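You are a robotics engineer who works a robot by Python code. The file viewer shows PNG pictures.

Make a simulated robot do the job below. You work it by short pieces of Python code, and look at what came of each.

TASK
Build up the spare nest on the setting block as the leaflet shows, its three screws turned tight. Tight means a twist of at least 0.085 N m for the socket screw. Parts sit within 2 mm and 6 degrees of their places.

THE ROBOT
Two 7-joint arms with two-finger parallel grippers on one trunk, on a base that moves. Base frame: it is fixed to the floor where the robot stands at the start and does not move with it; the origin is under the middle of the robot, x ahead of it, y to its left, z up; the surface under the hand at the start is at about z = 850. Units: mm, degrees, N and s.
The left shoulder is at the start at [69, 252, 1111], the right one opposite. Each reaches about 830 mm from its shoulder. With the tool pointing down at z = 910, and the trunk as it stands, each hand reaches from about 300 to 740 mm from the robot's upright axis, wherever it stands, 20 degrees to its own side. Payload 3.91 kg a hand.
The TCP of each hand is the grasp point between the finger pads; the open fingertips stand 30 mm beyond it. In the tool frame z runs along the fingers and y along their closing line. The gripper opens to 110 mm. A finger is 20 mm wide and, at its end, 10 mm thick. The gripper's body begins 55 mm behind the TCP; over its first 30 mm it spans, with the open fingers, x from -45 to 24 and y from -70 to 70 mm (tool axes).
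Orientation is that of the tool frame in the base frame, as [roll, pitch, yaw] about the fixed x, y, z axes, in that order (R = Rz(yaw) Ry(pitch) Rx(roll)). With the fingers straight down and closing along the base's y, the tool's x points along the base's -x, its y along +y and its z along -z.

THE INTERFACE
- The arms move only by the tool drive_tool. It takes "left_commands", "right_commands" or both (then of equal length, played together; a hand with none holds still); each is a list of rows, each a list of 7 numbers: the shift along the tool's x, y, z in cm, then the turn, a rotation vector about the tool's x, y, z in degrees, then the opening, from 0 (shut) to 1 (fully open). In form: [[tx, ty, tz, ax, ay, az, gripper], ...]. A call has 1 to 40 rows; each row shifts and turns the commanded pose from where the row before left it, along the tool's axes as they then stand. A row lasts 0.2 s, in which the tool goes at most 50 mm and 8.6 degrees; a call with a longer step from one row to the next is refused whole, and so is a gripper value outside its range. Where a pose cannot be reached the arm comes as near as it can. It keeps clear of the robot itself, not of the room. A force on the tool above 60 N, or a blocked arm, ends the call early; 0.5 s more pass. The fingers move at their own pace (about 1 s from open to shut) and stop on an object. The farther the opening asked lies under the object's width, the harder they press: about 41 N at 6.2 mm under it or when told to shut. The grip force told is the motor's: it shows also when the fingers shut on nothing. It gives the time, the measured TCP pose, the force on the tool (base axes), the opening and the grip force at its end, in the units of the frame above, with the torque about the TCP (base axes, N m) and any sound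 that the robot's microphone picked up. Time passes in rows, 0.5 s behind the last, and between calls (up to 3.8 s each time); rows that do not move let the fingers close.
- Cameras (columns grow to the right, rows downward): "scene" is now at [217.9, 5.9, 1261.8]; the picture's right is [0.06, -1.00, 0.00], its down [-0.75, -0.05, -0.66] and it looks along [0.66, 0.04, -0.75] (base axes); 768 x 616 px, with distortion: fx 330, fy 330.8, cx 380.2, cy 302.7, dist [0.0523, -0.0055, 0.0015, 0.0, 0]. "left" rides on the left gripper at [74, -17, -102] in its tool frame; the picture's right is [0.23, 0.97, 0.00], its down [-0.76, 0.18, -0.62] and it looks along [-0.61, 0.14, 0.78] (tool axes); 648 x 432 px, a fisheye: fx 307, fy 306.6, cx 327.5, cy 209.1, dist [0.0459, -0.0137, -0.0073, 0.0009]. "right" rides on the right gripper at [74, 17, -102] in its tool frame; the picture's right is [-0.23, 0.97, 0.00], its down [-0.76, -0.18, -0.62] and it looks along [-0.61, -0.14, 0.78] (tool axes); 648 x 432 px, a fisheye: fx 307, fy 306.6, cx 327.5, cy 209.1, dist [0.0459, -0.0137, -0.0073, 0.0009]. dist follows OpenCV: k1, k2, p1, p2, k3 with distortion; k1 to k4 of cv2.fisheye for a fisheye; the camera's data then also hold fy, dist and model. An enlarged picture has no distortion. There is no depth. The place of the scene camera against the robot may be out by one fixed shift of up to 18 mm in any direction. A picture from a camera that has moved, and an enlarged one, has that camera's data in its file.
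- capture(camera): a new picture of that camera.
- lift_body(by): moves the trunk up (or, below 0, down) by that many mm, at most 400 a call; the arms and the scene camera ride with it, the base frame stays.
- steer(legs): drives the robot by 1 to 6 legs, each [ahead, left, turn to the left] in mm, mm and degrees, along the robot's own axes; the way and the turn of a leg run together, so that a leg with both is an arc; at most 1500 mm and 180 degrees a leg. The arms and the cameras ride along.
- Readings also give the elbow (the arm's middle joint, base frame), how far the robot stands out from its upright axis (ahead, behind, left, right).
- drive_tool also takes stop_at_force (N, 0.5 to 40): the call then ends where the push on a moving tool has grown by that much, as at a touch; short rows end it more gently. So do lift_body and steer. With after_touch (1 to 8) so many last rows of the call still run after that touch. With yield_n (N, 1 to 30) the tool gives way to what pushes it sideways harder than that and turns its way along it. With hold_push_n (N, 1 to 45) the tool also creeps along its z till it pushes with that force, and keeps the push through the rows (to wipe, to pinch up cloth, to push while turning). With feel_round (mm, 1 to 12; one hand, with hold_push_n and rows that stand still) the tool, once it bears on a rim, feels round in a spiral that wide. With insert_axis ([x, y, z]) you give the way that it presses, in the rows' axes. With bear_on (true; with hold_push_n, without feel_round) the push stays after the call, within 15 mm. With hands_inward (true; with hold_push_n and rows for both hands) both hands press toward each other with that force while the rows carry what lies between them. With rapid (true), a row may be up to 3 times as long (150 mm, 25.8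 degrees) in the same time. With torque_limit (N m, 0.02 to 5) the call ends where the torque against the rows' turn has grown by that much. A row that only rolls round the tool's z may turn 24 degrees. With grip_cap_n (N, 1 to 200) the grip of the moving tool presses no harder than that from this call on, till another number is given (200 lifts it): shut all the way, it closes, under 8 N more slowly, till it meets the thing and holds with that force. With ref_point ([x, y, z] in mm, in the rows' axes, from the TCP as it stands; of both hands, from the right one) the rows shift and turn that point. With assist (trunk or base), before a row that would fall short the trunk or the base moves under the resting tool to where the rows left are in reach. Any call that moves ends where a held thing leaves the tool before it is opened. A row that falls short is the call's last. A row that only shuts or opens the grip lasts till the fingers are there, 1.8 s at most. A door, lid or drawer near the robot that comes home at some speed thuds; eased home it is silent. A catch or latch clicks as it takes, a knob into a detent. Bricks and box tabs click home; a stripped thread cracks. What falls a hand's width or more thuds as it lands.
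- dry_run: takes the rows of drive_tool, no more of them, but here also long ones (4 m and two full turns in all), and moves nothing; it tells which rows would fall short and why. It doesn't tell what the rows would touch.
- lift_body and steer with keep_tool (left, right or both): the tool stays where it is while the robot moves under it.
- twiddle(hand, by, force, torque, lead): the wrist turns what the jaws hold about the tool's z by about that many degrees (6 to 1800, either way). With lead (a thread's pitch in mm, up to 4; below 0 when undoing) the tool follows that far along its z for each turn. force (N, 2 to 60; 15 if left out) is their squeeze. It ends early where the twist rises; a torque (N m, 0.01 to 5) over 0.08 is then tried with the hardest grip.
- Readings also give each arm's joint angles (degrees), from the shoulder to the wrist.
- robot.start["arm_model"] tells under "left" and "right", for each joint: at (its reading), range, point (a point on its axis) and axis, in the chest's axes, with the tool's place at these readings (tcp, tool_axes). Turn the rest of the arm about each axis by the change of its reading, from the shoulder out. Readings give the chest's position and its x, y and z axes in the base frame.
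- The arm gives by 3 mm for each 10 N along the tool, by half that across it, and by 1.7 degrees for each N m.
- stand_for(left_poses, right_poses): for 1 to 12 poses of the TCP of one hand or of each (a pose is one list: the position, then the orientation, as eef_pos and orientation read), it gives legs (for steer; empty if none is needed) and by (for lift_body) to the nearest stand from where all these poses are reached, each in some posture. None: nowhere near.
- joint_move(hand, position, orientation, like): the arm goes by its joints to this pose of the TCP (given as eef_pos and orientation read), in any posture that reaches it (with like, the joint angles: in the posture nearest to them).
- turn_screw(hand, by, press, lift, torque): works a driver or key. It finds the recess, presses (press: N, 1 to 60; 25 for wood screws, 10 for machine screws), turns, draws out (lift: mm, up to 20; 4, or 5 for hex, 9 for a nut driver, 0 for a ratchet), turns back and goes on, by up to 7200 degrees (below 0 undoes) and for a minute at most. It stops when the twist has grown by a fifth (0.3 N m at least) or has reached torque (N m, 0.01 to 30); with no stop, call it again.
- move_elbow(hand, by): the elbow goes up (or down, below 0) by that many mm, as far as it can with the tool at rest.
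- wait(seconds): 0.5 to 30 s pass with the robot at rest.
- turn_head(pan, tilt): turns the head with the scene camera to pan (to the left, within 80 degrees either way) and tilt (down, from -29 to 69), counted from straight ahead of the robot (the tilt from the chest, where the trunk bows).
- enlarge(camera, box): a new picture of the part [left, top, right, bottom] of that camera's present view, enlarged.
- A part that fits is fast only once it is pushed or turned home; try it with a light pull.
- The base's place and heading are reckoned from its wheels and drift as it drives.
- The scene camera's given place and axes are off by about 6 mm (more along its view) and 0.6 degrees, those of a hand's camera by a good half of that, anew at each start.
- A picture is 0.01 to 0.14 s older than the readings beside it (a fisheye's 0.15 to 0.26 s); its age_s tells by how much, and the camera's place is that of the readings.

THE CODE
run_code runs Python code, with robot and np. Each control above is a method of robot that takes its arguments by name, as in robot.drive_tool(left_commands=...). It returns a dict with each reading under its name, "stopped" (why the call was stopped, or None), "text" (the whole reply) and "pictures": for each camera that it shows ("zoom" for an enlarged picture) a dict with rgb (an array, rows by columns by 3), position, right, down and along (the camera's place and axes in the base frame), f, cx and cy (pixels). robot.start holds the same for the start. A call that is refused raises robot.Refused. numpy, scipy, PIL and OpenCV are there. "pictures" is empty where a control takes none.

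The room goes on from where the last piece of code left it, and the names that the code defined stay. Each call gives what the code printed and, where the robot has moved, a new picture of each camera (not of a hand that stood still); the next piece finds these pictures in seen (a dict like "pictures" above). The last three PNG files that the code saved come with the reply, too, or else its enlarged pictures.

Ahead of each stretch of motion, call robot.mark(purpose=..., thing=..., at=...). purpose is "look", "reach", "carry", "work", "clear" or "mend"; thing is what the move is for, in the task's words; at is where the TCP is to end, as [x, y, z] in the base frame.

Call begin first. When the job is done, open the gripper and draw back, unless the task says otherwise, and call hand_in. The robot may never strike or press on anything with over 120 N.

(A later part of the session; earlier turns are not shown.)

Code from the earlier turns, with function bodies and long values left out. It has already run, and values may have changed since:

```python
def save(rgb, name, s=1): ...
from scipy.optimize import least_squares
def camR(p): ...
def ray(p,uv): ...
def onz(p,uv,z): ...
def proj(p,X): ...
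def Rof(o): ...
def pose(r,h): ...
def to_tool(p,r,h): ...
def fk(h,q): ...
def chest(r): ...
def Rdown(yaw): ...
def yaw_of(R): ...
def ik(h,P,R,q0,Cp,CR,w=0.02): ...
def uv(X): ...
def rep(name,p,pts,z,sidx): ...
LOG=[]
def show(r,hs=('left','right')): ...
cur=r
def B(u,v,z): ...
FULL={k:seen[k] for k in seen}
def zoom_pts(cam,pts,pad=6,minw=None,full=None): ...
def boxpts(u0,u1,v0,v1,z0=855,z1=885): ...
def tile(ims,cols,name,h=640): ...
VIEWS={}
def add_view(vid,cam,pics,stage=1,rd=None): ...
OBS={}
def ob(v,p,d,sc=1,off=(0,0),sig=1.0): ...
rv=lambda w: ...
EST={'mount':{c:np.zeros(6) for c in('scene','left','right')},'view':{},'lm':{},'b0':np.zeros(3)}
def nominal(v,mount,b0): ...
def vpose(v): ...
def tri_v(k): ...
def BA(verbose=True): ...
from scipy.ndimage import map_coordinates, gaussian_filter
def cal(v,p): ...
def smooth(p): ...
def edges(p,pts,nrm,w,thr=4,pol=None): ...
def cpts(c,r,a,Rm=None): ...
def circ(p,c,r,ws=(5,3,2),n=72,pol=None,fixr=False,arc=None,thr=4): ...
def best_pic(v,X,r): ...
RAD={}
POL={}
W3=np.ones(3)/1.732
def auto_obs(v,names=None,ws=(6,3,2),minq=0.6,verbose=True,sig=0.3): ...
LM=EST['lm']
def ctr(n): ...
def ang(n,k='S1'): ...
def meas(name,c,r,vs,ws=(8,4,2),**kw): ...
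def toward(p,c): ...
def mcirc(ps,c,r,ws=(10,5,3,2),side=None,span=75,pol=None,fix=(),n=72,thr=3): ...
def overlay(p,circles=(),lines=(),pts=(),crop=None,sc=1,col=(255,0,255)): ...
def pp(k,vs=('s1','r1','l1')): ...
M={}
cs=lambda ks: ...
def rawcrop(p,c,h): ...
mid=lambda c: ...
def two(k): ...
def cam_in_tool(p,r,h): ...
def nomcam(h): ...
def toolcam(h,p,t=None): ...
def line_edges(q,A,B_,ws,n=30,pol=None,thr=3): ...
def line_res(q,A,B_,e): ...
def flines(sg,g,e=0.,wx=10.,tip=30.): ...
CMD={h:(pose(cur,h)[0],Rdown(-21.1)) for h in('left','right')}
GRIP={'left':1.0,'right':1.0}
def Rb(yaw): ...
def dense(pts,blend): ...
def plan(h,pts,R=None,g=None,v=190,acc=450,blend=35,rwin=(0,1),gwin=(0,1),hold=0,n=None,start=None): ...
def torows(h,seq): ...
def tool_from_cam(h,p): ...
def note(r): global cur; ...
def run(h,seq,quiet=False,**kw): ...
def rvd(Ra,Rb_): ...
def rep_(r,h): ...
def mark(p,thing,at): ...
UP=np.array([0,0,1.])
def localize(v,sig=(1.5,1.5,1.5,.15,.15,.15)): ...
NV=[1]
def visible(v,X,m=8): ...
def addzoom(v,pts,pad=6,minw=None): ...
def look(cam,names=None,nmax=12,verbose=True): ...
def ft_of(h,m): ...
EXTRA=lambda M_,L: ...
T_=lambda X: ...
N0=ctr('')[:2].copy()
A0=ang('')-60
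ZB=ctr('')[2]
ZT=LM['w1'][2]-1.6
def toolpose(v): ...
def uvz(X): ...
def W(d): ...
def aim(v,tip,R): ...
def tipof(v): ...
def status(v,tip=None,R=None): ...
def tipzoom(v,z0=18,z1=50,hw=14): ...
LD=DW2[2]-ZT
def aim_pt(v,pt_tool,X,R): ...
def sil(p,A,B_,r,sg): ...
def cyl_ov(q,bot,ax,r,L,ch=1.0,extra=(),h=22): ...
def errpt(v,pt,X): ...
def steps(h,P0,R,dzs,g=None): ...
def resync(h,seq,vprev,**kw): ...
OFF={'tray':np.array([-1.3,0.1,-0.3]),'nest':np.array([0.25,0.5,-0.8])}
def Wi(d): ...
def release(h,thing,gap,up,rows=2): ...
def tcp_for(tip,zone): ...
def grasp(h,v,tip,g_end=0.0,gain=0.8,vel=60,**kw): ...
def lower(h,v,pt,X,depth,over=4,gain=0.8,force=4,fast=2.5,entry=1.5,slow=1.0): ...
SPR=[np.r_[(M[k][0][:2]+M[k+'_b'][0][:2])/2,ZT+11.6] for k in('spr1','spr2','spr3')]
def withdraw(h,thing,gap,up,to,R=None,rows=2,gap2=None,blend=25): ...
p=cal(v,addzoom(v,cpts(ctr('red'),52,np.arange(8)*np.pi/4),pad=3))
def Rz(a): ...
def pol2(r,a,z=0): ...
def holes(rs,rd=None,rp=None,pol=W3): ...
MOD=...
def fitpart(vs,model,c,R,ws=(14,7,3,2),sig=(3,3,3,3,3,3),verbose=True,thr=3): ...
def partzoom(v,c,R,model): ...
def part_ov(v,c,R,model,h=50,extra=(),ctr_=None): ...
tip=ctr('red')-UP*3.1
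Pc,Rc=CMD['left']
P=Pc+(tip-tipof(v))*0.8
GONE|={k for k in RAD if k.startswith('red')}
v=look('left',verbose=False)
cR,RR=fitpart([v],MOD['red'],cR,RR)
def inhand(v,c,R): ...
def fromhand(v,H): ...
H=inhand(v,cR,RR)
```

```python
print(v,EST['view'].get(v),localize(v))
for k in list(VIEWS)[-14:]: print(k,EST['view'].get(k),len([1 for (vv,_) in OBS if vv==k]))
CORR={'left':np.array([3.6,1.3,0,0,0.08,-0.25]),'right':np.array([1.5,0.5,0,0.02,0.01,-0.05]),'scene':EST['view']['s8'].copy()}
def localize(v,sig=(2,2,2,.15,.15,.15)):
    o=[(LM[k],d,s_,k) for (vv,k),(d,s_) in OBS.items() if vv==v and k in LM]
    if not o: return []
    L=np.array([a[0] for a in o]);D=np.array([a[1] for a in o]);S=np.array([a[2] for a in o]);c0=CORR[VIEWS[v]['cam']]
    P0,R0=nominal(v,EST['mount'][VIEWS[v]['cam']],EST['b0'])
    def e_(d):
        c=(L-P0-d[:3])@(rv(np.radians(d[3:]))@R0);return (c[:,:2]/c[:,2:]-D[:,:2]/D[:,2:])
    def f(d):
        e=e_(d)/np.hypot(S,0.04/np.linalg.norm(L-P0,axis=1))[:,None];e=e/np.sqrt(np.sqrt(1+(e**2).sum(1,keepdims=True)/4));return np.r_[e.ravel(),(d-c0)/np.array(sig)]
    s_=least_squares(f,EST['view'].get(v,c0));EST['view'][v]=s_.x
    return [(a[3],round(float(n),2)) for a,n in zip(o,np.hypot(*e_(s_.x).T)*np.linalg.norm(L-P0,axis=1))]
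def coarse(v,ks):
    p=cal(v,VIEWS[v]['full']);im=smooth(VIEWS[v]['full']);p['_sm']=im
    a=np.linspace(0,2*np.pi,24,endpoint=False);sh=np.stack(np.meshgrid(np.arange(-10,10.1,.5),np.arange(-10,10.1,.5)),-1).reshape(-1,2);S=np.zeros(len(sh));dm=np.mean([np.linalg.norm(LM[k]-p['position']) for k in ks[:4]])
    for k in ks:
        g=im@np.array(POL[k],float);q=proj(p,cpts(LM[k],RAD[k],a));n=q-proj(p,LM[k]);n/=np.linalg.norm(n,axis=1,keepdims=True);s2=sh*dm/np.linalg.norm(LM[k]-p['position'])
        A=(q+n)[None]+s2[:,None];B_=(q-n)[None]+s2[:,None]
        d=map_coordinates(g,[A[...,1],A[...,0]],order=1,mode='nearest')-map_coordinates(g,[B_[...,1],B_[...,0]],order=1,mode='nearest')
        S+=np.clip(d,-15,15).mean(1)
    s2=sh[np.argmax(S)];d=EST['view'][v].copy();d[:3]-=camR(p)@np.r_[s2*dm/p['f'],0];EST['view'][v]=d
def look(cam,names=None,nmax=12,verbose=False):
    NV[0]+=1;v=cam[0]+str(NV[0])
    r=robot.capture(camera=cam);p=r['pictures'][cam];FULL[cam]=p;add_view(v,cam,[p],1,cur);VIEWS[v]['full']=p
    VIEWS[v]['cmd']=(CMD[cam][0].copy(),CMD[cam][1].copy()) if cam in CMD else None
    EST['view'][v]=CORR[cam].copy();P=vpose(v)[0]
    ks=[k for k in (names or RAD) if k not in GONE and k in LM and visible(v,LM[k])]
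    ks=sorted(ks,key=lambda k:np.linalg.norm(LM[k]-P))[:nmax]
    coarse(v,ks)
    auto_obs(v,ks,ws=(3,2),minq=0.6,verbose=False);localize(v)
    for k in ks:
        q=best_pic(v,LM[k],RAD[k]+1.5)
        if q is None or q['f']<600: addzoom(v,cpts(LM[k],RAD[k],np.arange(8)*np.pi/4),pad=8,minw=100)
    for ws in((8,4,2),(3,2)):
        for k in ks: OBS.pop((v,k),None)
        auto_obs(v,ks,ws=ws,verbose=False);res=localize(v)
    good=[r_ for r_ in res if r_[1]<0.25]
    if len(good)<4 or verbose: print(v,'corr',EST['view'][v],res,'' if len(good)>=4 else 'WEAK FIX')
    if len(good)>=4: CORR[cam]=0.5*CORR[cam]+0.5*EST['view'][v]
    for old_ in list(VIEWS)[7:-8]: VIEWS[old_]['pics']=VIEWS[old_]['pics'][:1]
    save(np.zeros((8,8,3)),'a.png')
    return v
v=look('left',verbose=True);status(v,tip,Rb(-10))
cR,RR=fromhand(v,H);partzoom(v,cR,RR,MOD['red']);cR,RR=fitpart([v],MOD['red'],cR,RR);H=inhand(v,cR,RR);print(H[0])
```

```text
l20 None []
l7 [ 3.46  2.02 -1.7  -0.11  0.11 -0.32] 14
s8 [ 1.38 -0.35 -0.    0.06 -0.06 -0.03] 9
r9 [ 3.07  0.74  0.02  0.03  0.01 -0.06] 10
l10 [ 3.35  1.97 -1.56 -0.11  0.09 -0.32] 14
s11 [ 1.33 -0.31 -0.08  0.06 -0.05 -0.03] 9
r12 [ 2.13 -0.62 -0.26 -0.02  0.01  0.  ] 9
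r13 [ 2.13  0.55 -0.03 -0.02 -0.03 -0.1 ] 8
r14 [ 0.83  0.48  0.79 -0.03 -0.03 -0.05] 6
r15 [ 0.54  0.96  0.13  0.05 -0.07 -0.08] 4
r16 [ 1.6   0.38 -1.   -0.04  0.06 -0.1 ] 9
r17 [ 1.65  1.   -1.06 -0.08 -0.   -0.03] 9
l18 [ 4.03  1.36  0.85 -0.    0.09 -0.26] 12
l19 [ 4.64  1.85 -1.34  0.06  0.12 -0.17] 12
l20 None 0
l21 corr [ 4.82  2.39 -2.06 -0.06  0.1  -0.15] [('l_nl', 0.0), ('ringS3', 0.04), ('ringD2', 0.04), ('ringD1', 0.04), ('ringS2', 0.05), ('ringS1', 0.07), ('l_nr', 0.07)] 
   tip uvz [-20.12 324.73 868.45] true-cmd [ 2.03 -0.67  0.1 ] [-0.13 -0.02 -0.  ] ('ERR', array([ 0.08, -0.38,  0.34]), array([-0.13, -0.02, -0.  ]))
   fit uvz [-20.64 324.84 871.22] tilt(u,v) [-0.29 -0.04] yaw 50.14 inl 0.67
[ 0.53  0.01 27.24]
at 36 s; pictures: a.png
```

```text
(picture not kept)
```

```python
NC=np.r_[N0,ZB];RN=Rz(A0)
vs_=look('scene',['b_nl','b_nr','b_fl','b_fr','S3','S1','S2','c_nl','c_fl'])
DT={}
for k in('D1','D2'):
    top=np.r_[LM[k][:2],ZB-10+LD];p=cal(vs_,addzoom(vs_,[top,LM[k]],minw=50))
    m=mcirc([p],top-UP*.1,2.7,pol=[-.6,-.6,-.3],ws=(5,3,2),fix=(2,),thr=1.5);DT[k]=m[0][:3];print(k,W(m[0][:3]-top),m[0][3],m[1])
def tool_for_part(H,c,R): Rt=R@H[1].T;return c-Rt@H[0],Rt
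Pw,Rw=tool_for_part(H,NC+UP*(LD-10+6+3.2),RN)
Pt,Rt=toolpose(v);Pc,Rc=CMD['left'];P=Pw-(Pt-Pc);R=Rw@Rt.T@Rc
seq=plan('left',[Pc+UP*62,P+UP*28,P],R,blend=28,rwin=(.12,.9),v=170,hold=2)
print(robot.dry_run(left_commands=torows('left',seq))['text'])
mark('carry','red shim',P-UP*21)
run('left',seq)
v=look('left');status(v)
def measure_held(v,H,name):
    c,R=fromhand(v,H);partzoom(v,c,R,MOD[name]);c,R=fitpart([v],MOD[name],c,R,ws=(7,3,2));H2=inhand(v,c,R);print('   in hand',H2[0],'slip',H2[0]-H[0],rvd(H2[1],H[1]));return c,R,H2
cR,RR,H=measure_held(v,H,'red')
save(part_ov(v,cR,RR,MOD['red'],h=54,extra=[(DT['D1'],2.7),(DT['D2'],2.7)]),'a.png')
```

```text
D1 [ 0.41 -0.04 -0.1 ] 2.7127010630184567 0.43
D2 [ 0.11  0.06 -0.1 ] 2.9974416473467005 0.86
every row is in reach
t 39.5 stopped None
  left [589.6, 70.5, 931.5] [180.0, 0.0, 98.4] F [-0.3, -0.9, -0.5] T [0.01, -0.01, 0.0] gap 74.6 gf 41.2 q [114.2, 8.5, -83.4, 95.7, 86.0, -96.2, 26.2]
   left_mean force [0.18, -0.1, -0.32]
   right_mean force [0.04, 0.36, 0.29]
   read-cmd [-1.78 -1.91  1.3 ] [-0.13  0.26  0.25]
   tip uvz [ -1.1   -0.35 900.3 ] true-cmd [ 0.81 -0.48  0.1 ] [-0.25  0.36 -0.01] 
   fit uvz [ -1.38   0.13 903.09] tilt(u,v) [-0.18  0.22] yaw 0.07 inl 0.64
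   in hand [ 0.55 -0.   27.21] slip [ 0.02 -0.02 -0.03] [-0.02 -0.04 -0.07]
at 40 s; pictures: scene, left, a.png
```

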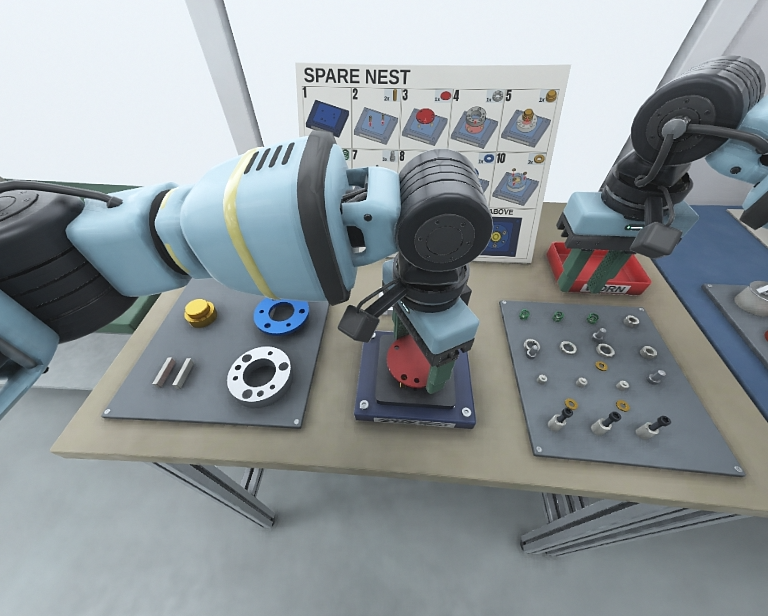

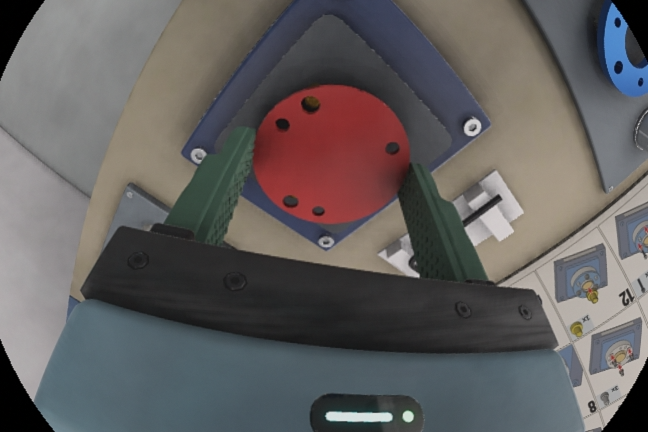

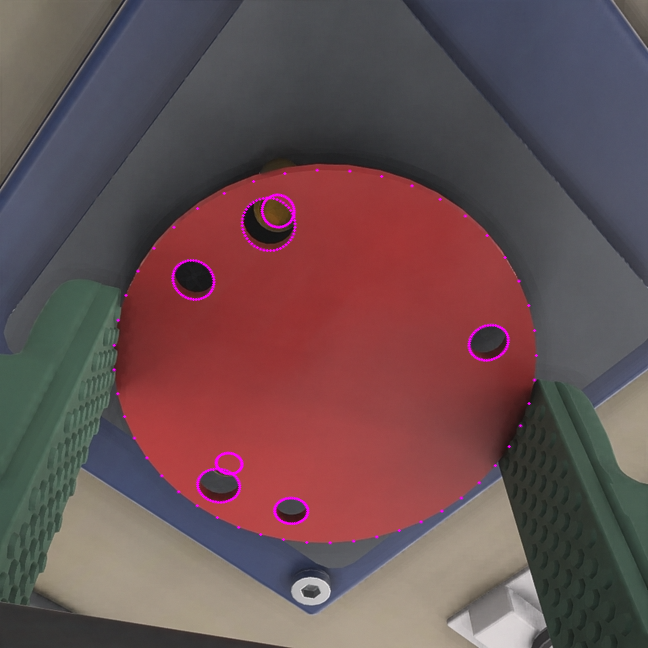

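```python
def nudge(h,v,c,R,ct,Rt_=None,gain=0.9,rot=False):
    Pc,Rc=CMD[h];d=np.array(ct)-c;d[:2]*=gain;Rn=Rc
    if rot:
        dR=Rt_@R.T;Pt,_=toolpose(v);Rn=dR@Rc;d=d-((dR-np.eye(3))@(c-Pt))
    P=Pc+d
    run(h,plan(h,[np.r_[P[:2],Pc[2]+d[2]*0.6],P],Rn,v=25,acc=100,blend=2,hold=2,rwin=(0,.7)),quiet=True)
    v=look(h);status(v);return v
v=nudge('left',v,cR,RR,NC+UP*(LD-10+1.5+3.2),RN)
cR,RR,H=measure_held(v,H,'red');print(cur['left_contact_force'])
```

```text
tip uvz [ -0.23  -0.38 895.78] true-cmd [ 0.44 -0.4   0.11] [-0.22  0.34  0.03] 
   fit uvz [ -0.48   0.12 898.57] tilt(u,v) [-0.22  0.27] yaw 0.1 inl 0.63
   in hand [ 0.56  0.02 27.21] slip [ 0.01  0.02 -0.  ] [ 0.09 -0.03  0.01]
[0.1, -0.1, 0.4]
at 41 s; pictures: scene, left, a.png
```

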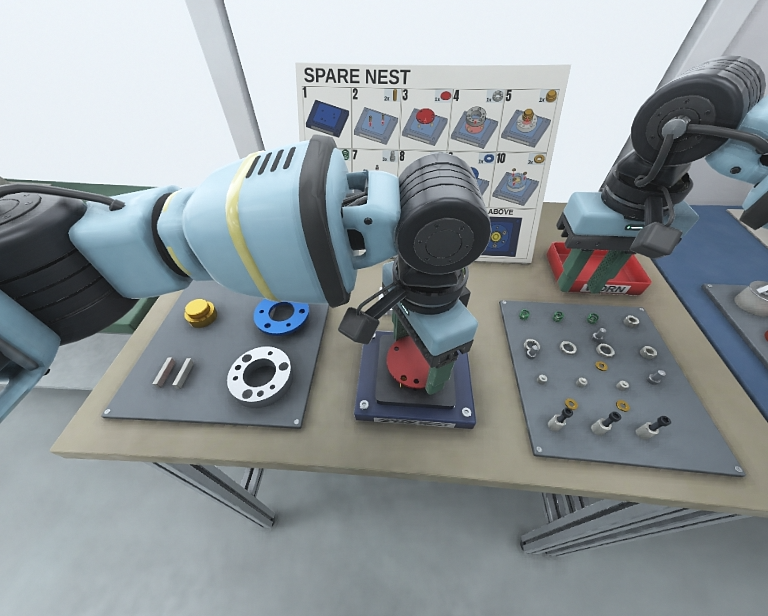

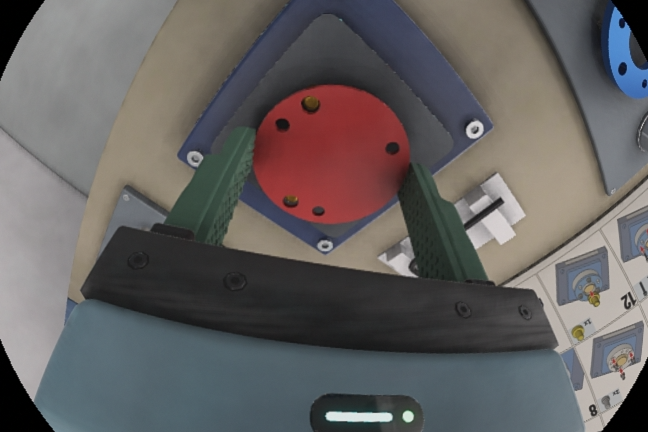

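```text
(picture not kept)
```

```python
v=lower('left',v,H[0],NC+UP*(LD-10+3.2),LD-10,gain=1.0,force=4,entry=3,over=3)
cR,RR,H=measure_held(v,H,'red');print('top above block',cR[2]-ZB)
save(part_ov(v,cR,RR,MOD['red'],h=50),'a.png',0.8)
```

```text
stopped: stopped in row 15 (left hand): the force F [0.7, -0.3, 0.1] gap 74.6 []
   tip uvz [  0.27  -0.53 878.8 ] true-cmd [ 0.39 -0.39  0.11] [-0.3   0.23  0.04] 
   point error uvz [  0.01  -0.03 -15.47] tilt [-0.3   0.23]
   fit uvz [ -0.    -0.03 881.6 ] tilt(u,v) [-0.23  0.11] yaw 0.08 inl 0.6
   in hand [ 0.57  0.01 27.2 ] slip [ 0.   -0.01 -0.01] [-0.08  0.04  0.03]
top above block 3.0886196970208175
at 44 s; pictures: scene, left, a.png
```

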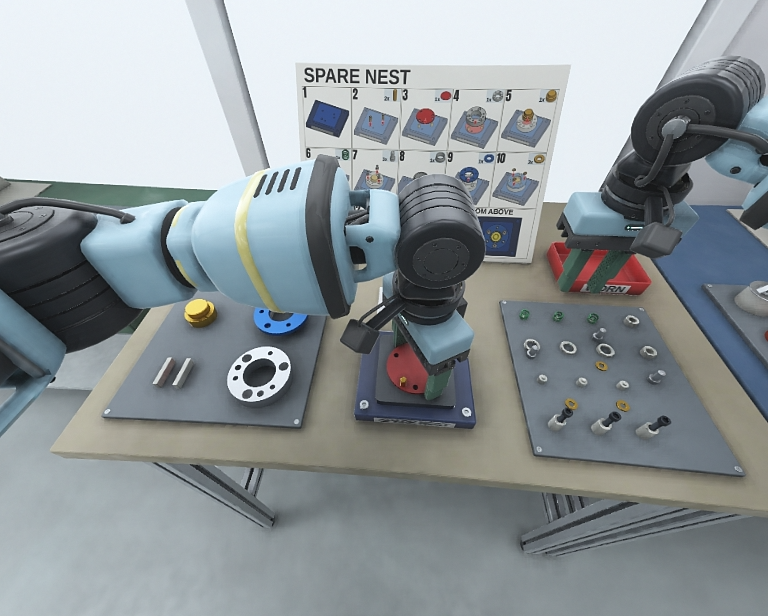

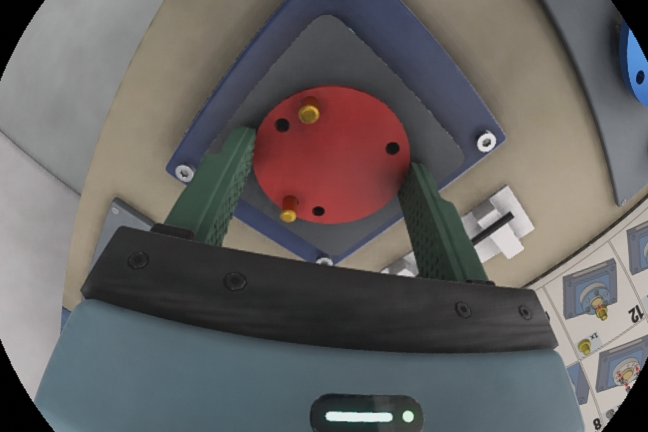

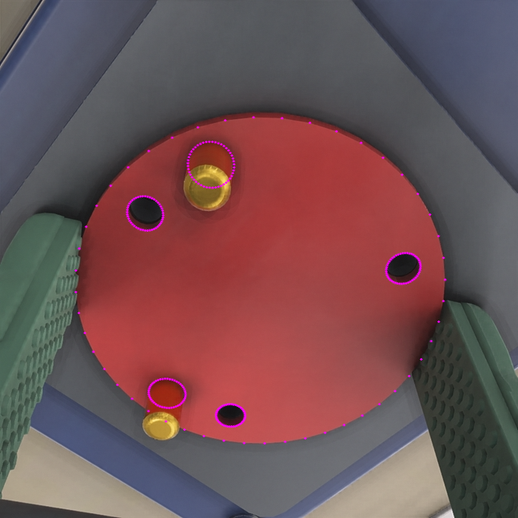

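```python
GONE|={'S1','S2','S3'}
OFF['lnest']=np.array([0.4,-0.4,0.1]);OFF['ltray']=np.array([1.8,-0.5,0.0])
release('left','red shim',98,26)
cG,RG=ctr('ring'),Rz(ang('ring')-60)
tip=cG-UP*15;P=tcp_for(tip+UP*22,'ltray');P0=CMD['left'][0]
mark('reach','grey ring',tip+UP*30)
run('left',plan('left',[P0+UP*14,P+UP*32,P],Rb(-60),blend=25,hold=2),quiet=True)
v=look('left');status(v,tip,Rb(-60))
partzoom(v,cG,RG,MOD['ring']);cG,RG=fitpart([v],MOD['ring'],cG,RG)
```

```text
l26 corr [ 5.19  1.8  -0.93 -0.03  0.1  -0.25] [('blueS3', 0.0)] WEAK FIX
   tip uvz [-21.26 205.91 884.07] true-cmd [0.6  0.33 0.52] [-0.07  0.07 -0.07] ('ERR', array([-1.23,  0.8 , 22.52]), array([-0.07,  0.07, -0.07]))
   fit uvz [-20.5  205.44 876.05] tilt(u,v) [-1.04  0.57] yaw -68.8 inl 0.01
at 48 s; pictures: scene, left, a.png
```

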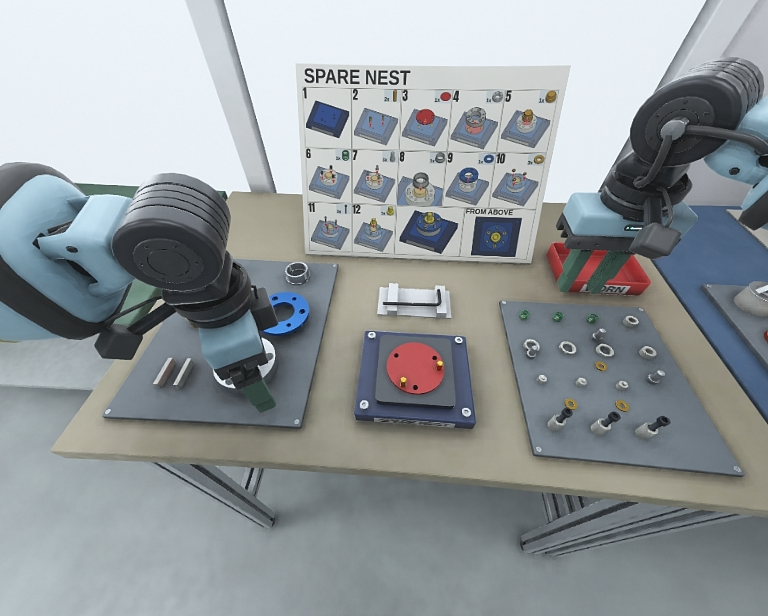

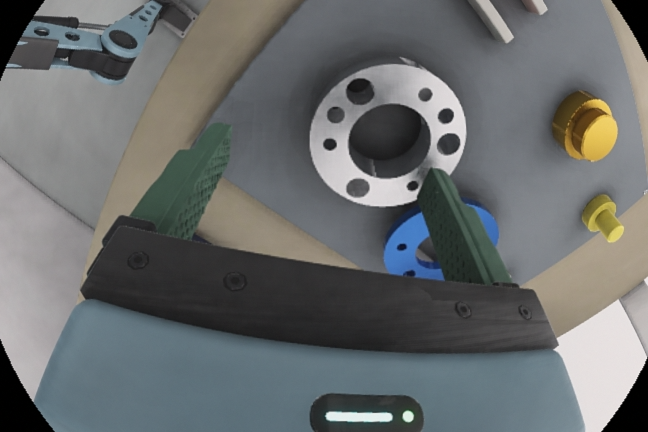

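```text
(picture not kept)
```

```python
for r_,c_,cm in LOG[-3:]: print(r_['t'],r_['stopped'],r_['left_eef_pos'],r_['left_orientation'],r_['left_joint angles'],r_['left_contact_force'],r_['left_finger_gap'],cm['left'][0])
print(cur['text'])
def mapov(v,sc=1.5):
    p=cal(v,VIEWS[v]['full'])
    return overlay(p,[(ctr('ring'),40),(ctr('blue'),41),(M['an_top'][0][:3],15.8),(M['pl_top'][0][:3],9)]+[(LM[k],RAD[k]) for k in RAD if k[0] in 'lb' and k in LM and visible(v,LM[k])],sc=sc)
EST['view'][v]=CORR['left'].copy()
vs_=look('scene',['b_nl','b_nr','b_fl','b_fr','l_nr','l_nl','l_fr','c_nl','c_fl'],verbose=True)
p=cal(vs_,addzoom(vs_,cpts(ctr('ring'),75,np.arange(8)*np.pi/4)))
save(mapov(v),'a.png');save(overlay(p,[(ctr('ring'),40),(ctr('blue'),41)]),'b.png')
```

```text
44.2 stopped in row 15 (left hand): the force on the tool changed by as much as was asked; the commanded pose now lies on the row's line, as far along as the tool got [590.9, 70.8, 910.9] [180.0, 0.0, 98.4] [112.2, 8.6, -84.7, 95.4, 83.9, -94.8, 25.7] [0.7, -0.3, 0.1] 74.6 [592.49  71.84 925.67]
45.8 None [590.6, 70.5, 936.9] [180.0, 0.0, 98.4] [114.3, 8.4, -82.5, 95.5, 86.1, -97.1, 26.0] [-0.4, -0.6, -0.6] 97.4 [592.89  71.55 934.69]
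48.2 None [646.0, 269.0, 914.8] [180.0, 0.0, 98.4] [109.4, 44.3, -80.8, 120.6, 85.6, -95.6, 15.0] [-0.6, -0.1, 0.5] 97.4 [648.79 270.71 913.54]
t: 48.2
left_eef_pos: [646.0, 269.0, 914.8]
left_orientation: [180.0, 0.0, 98.4]
left_contact_force: [-0.6, -0.1, 0.5]
left_mean force: [0.21, 0.03, 0.2]
left_ft_torque: [-0.02, 0.04, 0.01]
left_finger_gap: 97.4
left_finger_force: 0.1
left_joint angles: [109.4, 44.3, -80.8, 120.6, 85.6, -95.6, 15.0]
left_elbow: [651.4, 579.2, 1078.3]
right_eef_pos: [616.2, -176.2, 958.5]
right_orientation: [-179.9, 0.0, 158.2]
right_contact_force: [0.4, 0.3, -0.7]
right_mean force: [-0.19, -0.1, -0.06]
right_ft_torque: [0.05, 0.01, 0.02]
right_finger_gap: 28.5
right_finger_force: 0.1
right_joint angles: [124.9, 42.7, -93.1, 89.6, -85.5, 91.2, -132.3]
right_elbow: [326.4, -280.7, 1137.4]
left joints allow a turn about the tool's z of: [180.0, -160.0]
trunk travel left (down, up): [-377.0, 137.0]
robot x, y, heading: [180.9, 259.9, -21.1]
stands out: [616.0, 299.0, 531.0, 525.0]
chest position: [229.9, 244.0, 1124.1]
chest axes: [[0.8181, -0.3153, -0.4809], [0.3596, 0.9331, 0.0], [0.4487, -0.1729, 0.8768]]
head pan, tilt: [3.6, 48.6]
s27 corr [ 1.87 -0.05  0.1   0.02  0.02 -0.04] [('b_nl', 0.08), ('b_nr', 0.03), ('l_nr', 0.07), ('c_nl', 0.06), ('b_fl', 0.06), ('b_fr', 0.07), ('l_nl', 0.02), ('c_fl', 0.04), ('l_fr', 0.06)]
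at 48 s; pictures: a.png, b.png
```

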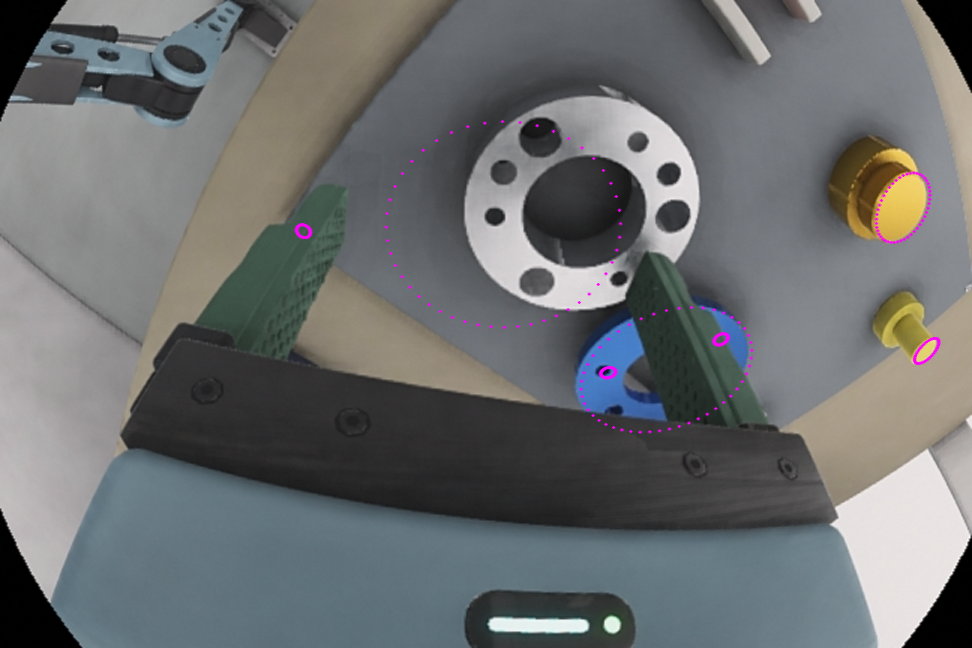

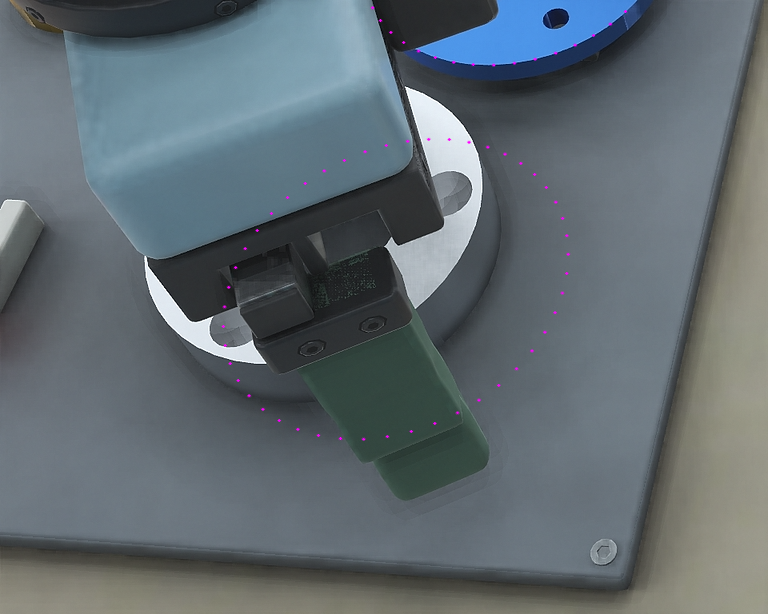

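```python
GONE|={k for k in RAD if k.startswith('ring')}
LM['an']=M['an_top'][0][:3].copy();RAD['an']=15.78;POL['an']=np.array([-.6,-.6,-.3])
v=look('left',verbose=True);status(v)
pfull=cal(v,VIEWS[v]['full'])
pts=np.array([(495,215),(638,141),(620,277),(503,172),(669,173)])/1.5
X=onz(pfull,pts,ctr('ring')[2]);c=X[:3].mean(0);d=uv(X)-uv(c);print(uvz(c),np.hypot(*d.T),np.degrees(np.arctan2(d[:,1],d[:,0])))
yaw=np.degrees(np.arctan2(d[2,1],d[2,0]))-60
cG,RG=c,Rz(A0+yaw)
partzoom(v,cG,RG,MOD['ring']);cG,RG=fitpart([v],MOD['ring'],cG,RG,sig=(3,3,.5,.5,.5,4));cG,RG=fitpart([v],MOD['ring'],cG,RG)
save(part_ov(v,cG,RG,MOD['ring'],h=50),'a.png')
```

```text
l28 corr [ 4.92  2.04 -0.86 -0.15  0.17 -0.12] [('blueS3', 0.01), ('an', 0.02)] WEAK FIX
   tip uvz [-21.51 205.86 884.25] true-cmd [0.37 0.35 0.7 ] [-0.2   0.09  0.06] 
[ -4.91 231.48 876.54] [30.18 29.91 29.99 31.2  31.01] [-135.09  104.8   -14.7  -164.27   74.7 ]
   fit uvz [ -4.83 231.17 877.43] tilt(u,v) [-0.13 -0.07] yaw -75.15 inl 0.92
   fit uvz [ -4.84 231.18 877.44] tilt(u,v) [-0.13 -0.06] yaw -75.15 inl 0.92
at 48 s; pictures: a.png
```

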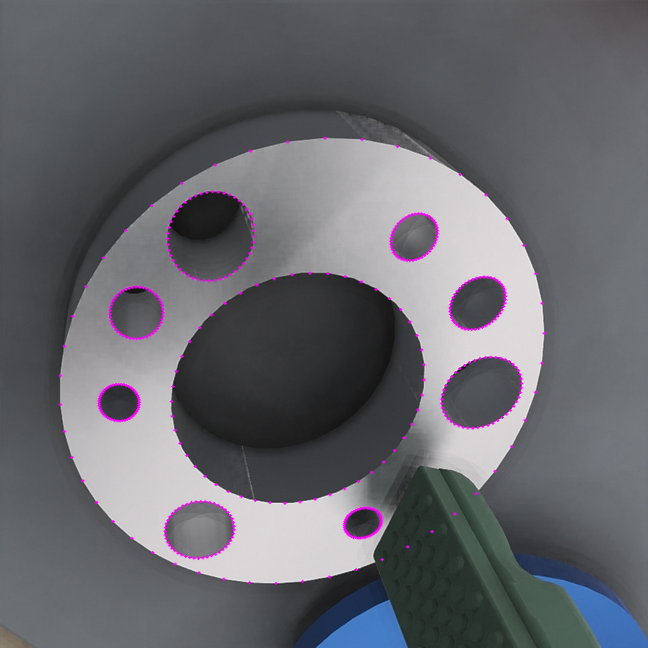

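```python
tip=cG-UP*15;Pc,Rc=CMD['left'];P=Pc+tip-tipof(v)
mark('reach','grey ring',tip+UP*30)
run('left',plan('left',[np.r_[P[:2],Pc[2]+1],P],Rc,v=70,acc=200,blend=6,hold=2),quiet=True)
v=look('left',verbose=True);status(v,tip,Rb(-60));print(cur['left_contact_force'])
partzoom(v,cG,RG,MOD['ring']);cG,RG=fitpart([v],MOD['ring'],cG,RG);print(inhand(v,cG,RG)[0])
```

```text
l29 corr [ 4.17  0.09 -1.08 -0.06  0.14 -0.25] [('l_nr', 0.0), ('l_fl', 0.0)] WEAK FIX
   tip uvz [ -3.   231.28 861.57] true-cmd [ 2.21  0.37 -0.16] [-0.05  0.11 -0.14] ('ERR', array([ 1.83,  0.1 , -0.86]), array([-0.05,  0.11, -0.14]))
[-0.1, -0.5, -0.5]
   fit uvz [ -3.54 230.95 876.58] tilt(u,v) [0.01 0.03] yaw -75.37 inl 0.77
[-0.01 -0.66 14.99]
at 50 s; pictures: scene, left, a.png
```

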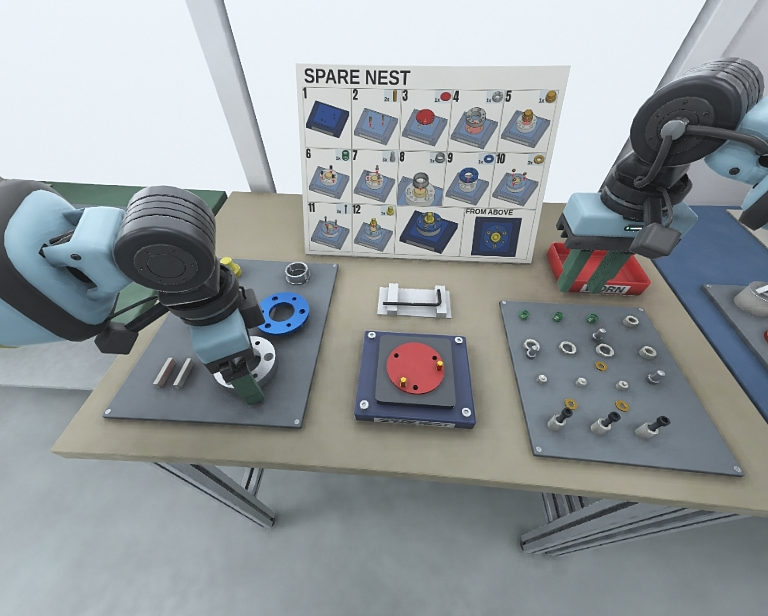

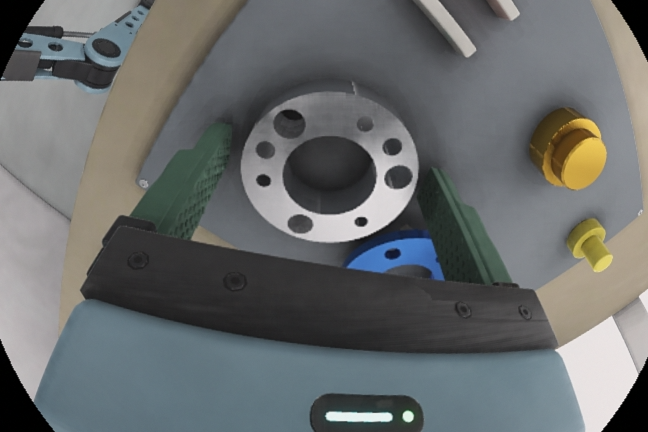

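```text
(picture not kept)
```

```python
H=inhand(v,cG,RG)
Pc,Rc=CMD['left'];P=Pc+Rc@np.array([0,-0.5,0])
run('left',[(P,Rc,90/110),(P,Rc,0.0),(P,Rc,0.0)])
v=look('left');H=(H[0]*[1,0,1],H[1]);cG,RG,H=measure_held(v,H,'ring')
assert 76<cur['left_finger_gap']<81
Pw,Rw=tool_for_part(H,NC+UP*(LD-10+5+20),RN)
Pt,Rt=toolpose(v);Pc,Rc=CMD['left'];P=Pw-Wi(OFF['lnest']);R=Rw@Rt.T@Rc
seq=plan('left',[Pc+UP*68,P+UP*26,P],R,blend=28,rwin=(.12,.92),v=160,hold=2)
print(robot.dry_run(left_commands=torows('left',seq))['text'])
mark('carry','grey ring',P-UP*17)
run('left',seq)
v=look('left');status(v)
cG,RG,H=measure_held(v,H,'ring')
save(part_ov(v,cG,RG,MOD['ring'],h=50),'a.png',0.8)
```

```text
t 51.1 stopped None
  left [670.9, 286.6, 893.2] [180.0, 0.0, 98.4] F [-0.9, -0.1, 0.1] T [-0.1, 0.07, 0.0] gap 79.4 gf 41.2 q [106.9, 47.3, -81.4, 117.7, 82.8, -93.6, 9.1]
   left_mean force [-0.2, 0.34, 0.09]
   right_mean force [0.37, 0.08, -0.1]
   read-cmd [-2.24 -1.4   1.47] [ 0.  -0.   0.1]
l30 corr [ 4.78  0.17 -2.73 -0.03  0.08 -0.35] [('l_nr', 0.0), ('l_fl', 0.01)] WEAK FIX
   fit uvz [ -3.99 230.4  876.53] tilt(u,v) [-0.03  0.01] yaw -75.39 inl 0.73
   in hand [-0.36 -0.03 15.23] slip [-0.34 -0.03  0.24] [ 0.07 -0.03  0.06]
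every row is in reach
t 54.6 stopped None
  left [589.8, 72.0, 934.9] [179.9, -0.4, 173.5] F [-0.3, 0.5, -5.0] T [-0.04, 0.02, 0.02] gap 79.4 gf 41.4 q [114.2, 8.4, -82.4, 95.4, 86.3, -97.4, 101.0]
   left_mean force [0.15, 0.1, -4.78]
   right_mean force [-0.16, 0.1, 0.7]
   read-cmd [-2.66 -0.2   0.91] [ 0.12  0.37 -0.19]
   tip uvz [ -0.03   0.06 903.95] true-cmd [ 0.94 -0.25 -0.04] [-0.09  0.41 -0.35] 
   fit uvz [  0.45   0.17 918.73] tilt(u,v) [-0.09  0.38] yaw -0.25 inl 0.81
   in hand [-0.38 -0.01 15.21] slip [-0.03  0.02 -0.02] [ 0.05 -0.03 -0.01]
at 55 s; pictures: scene, left, a.png
```

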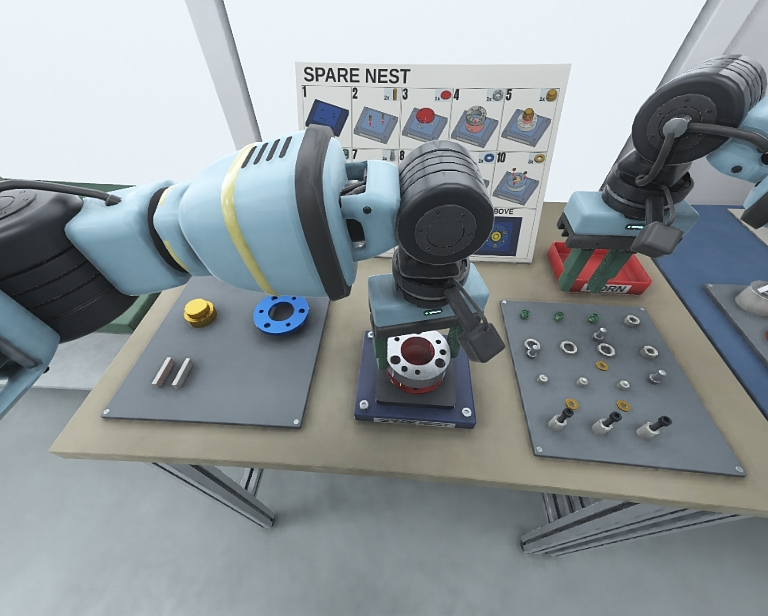

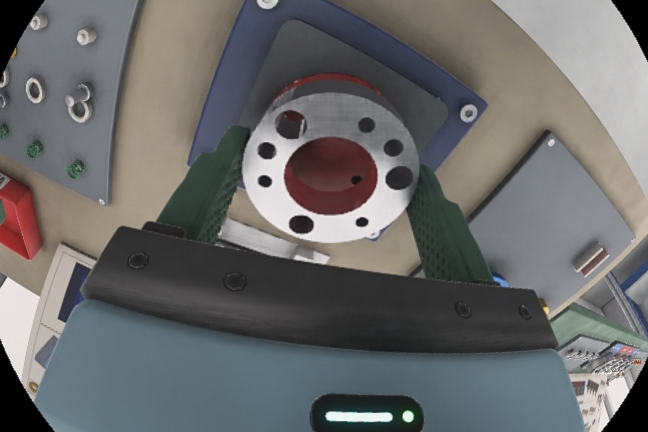

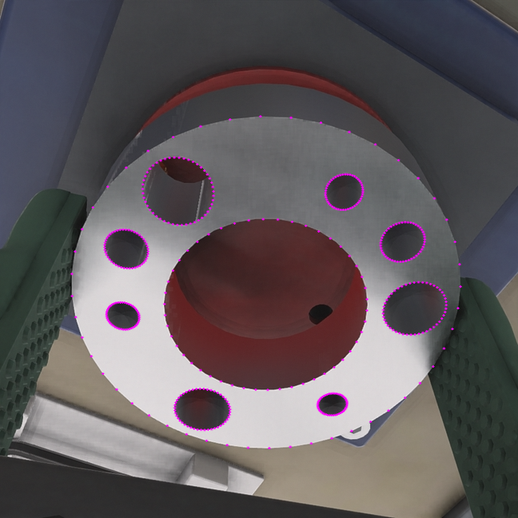

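```python
v=nudge('left',v,cG,RG,NC+UP*(LD-10+1.5+20),RN,rot=True)
cG,RG,H=measure_held(v,H,'ring');print(cur['left_contact_force'])
e=W(cG-NC)
if np.hypot(*e[:2])<0.9:
    bot_t=H[0]+H[1]@np.array([0,0,-20.])
    v=lower('left',v,bot_t,NC+UP*(LD-10),LD-10-3.05,gain=1.0,force=7,entry=3,over=4)
    cG,RG,H=measure_held(v,H,'ring');print('top above block',cG[2]-ZB)
save(part_ov(v,cG,RG,MOD['ring'],h=50),'a.png',0.8)
```

```text
tip uvz [ -0.51  -0.01 900.75] true-cmd [ 0.71 -0.14  0.13] [-0.18  0.29 -0.17] 
   fit uvz [ -0.15   0.1  915.53] tilt(u,v) [-0.07 -0.09] yaw 0.19 inl 0.78
   in hand [-0.39 -0.02 15.21] slip [-0.   -0.01  0.  ] [-0.02  0.02 -0.01]
[0.3, -0.1, -4.8]
stopped: stopped in row 15 (left hand): the force F [0.1, -0.7, -2.4] gap 79.4 []
   tip uvz [ -0.41  -0.77 886.53] true-cmd [ 0.76 -0.84  0.13] [-0.15  0.41 -0.18] 
   point error uvz [ -0.03  -0.69 -12.54] tilt [-0.15  0.41]
   fit uvz [ -0.03  -0.67 901.32] tilt(u,v) [-0.07  0.04] yaw 0.18 inl 0.79
   in hand [-0.38 -0.02 15.21] slip [ 0.01  0.   -0.  ] [0.02 0.01 0.  ]
top above block 22.808105009913902
at 59 s; pictures: scene, left, a.png
```

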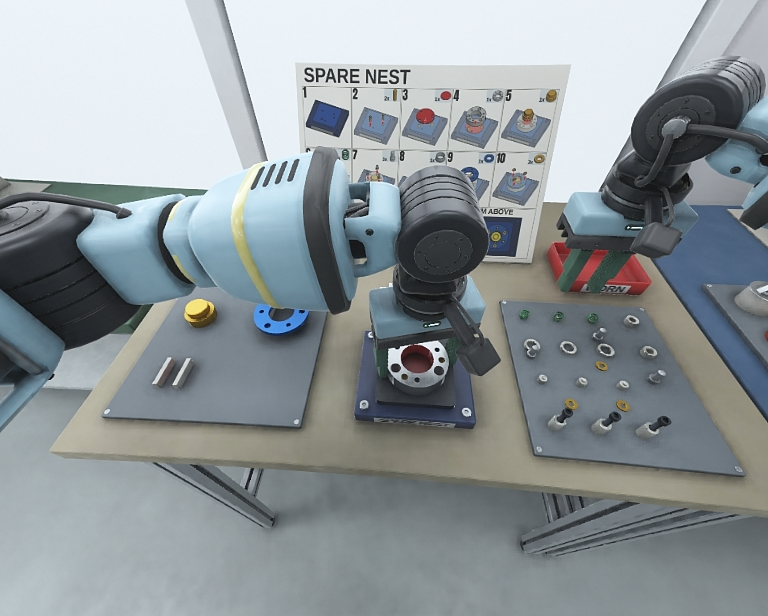

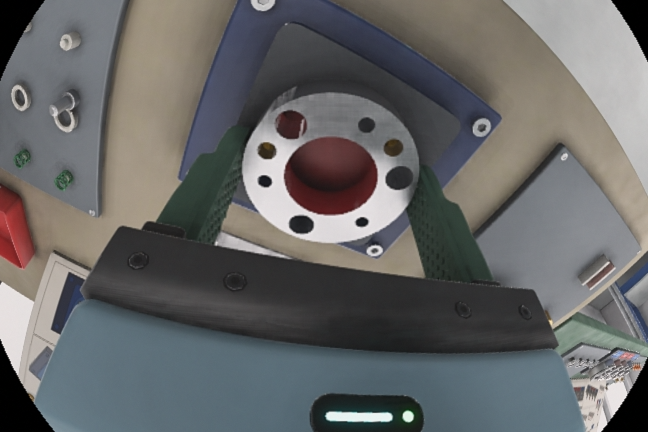

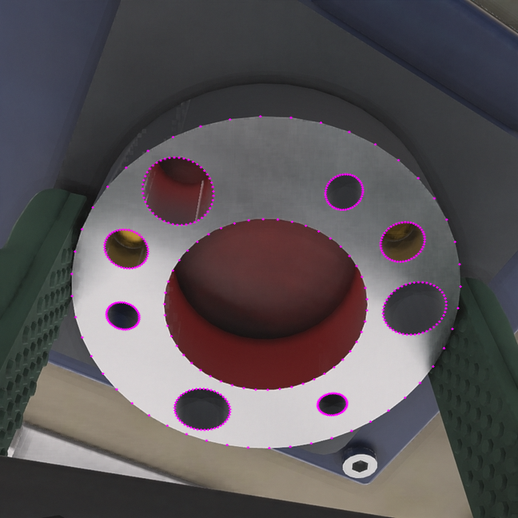

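```python
Pc,Rc=CMD['left'];P=Pc+Wi([0,0.55,0])
run('left',[(P,Rc,0.0)]*3,quiet=True)
v=look('left');status(v);cG,RG,H=measure_held(v,H,'ring');print(cur['left_contact_force'])
```

```text
tip uvz [ -0.35   0.05 886.56] true-cmd [ 0.8  -0.56  0.16] [-0.18  0.37 -0.14] 
   fit uvz [  0.02   0.15 901.35] tilt(u,v) [-0.1 -0. ] yaw 0.22 inl 0.78
   in hand [-0.38 -0.02 15.21] slip [-0. -0. -0.] [-0.01  0.   -0.  ]
[-0.3, 0.0, -4.4]
at 60 s; pictures: scene, a.png
```

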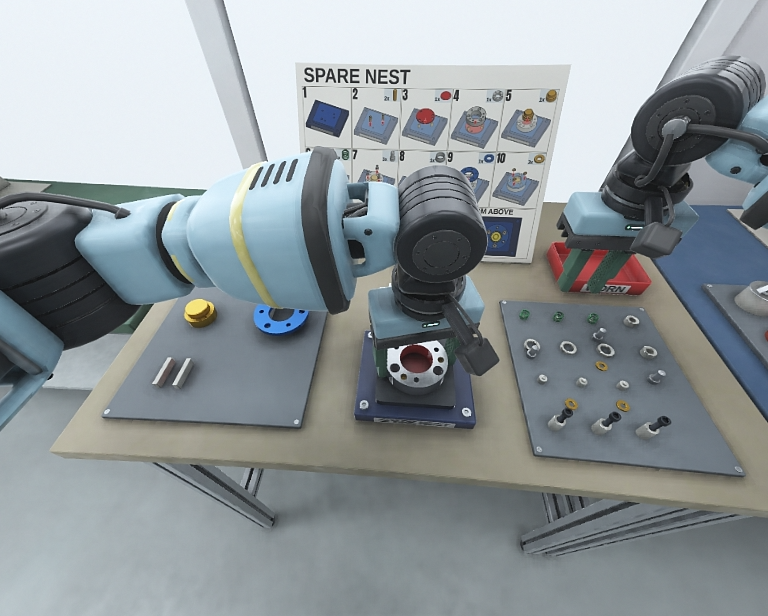

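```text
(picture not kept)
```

```python
release('left','grey ring',96,30)
cA=np.r_[M['an_top'][0][:2],ZT+27];print(M['an_top'][0][2]-ZT,M['an_sh'][0][2]-ZT)
GOLD=np.array([-.6,-.6,-.3])
MOD['anvil']=[(np.array([0,0,-1.]),15.8,GOLD,(180,100)),(np.array([0,0,-12.]),20.8,GOLD,(0,100))]
tip=cA-UP*6;P=tcp_for(tip+UP*14,'ltray');P0=CMD['left'][0]
mark('reach','brass anvil',tip+UP*30)
run('left',plan('left',[P0+UP*10,P+UP*38,P],Rb(0),52/110,blend=25,hold=2,gwin=(.25,.8)),quiet=True)
v=look('left',verbose=True);status(v,tip,Rb(0))
addzoom(v,cpts(cA-UP*6,27,np.arange(8)*np.pi/4))
cA,RA=fitpart([v],MOD['anvil'],cA,np.eye(3),sig=(3,3,.5,.01,.01,.01))
save(part_ov(v,cA,RA,MOD['anvil'],h=32),'a.png',0.8)
```

```text
25.933688507886018 14.977325825779985
l35 corr [ 3.37  1.32 -1.31 -0.14  0.09 -0.45] [('blueS1', 0.03), ('blueS3', 0.04), ('blueS2', 0.05)] WEAK FIX
   tip uvz [ 79.25 331.92 892.01] true-cmd [ 2.2  -0.65  0.26] [-0.49  0.03 -0.43] ('ERR', array([ 0.38, -0.41, 14.27]), array([-0.49,  0.03, -0.43]))
   fit uvz [ 80.25 331.86 882.45] tilt(u,v) [-0.  0.] yaw 21.7 inl 0.4
at 65 s; pictures: scene, left, a.png
```

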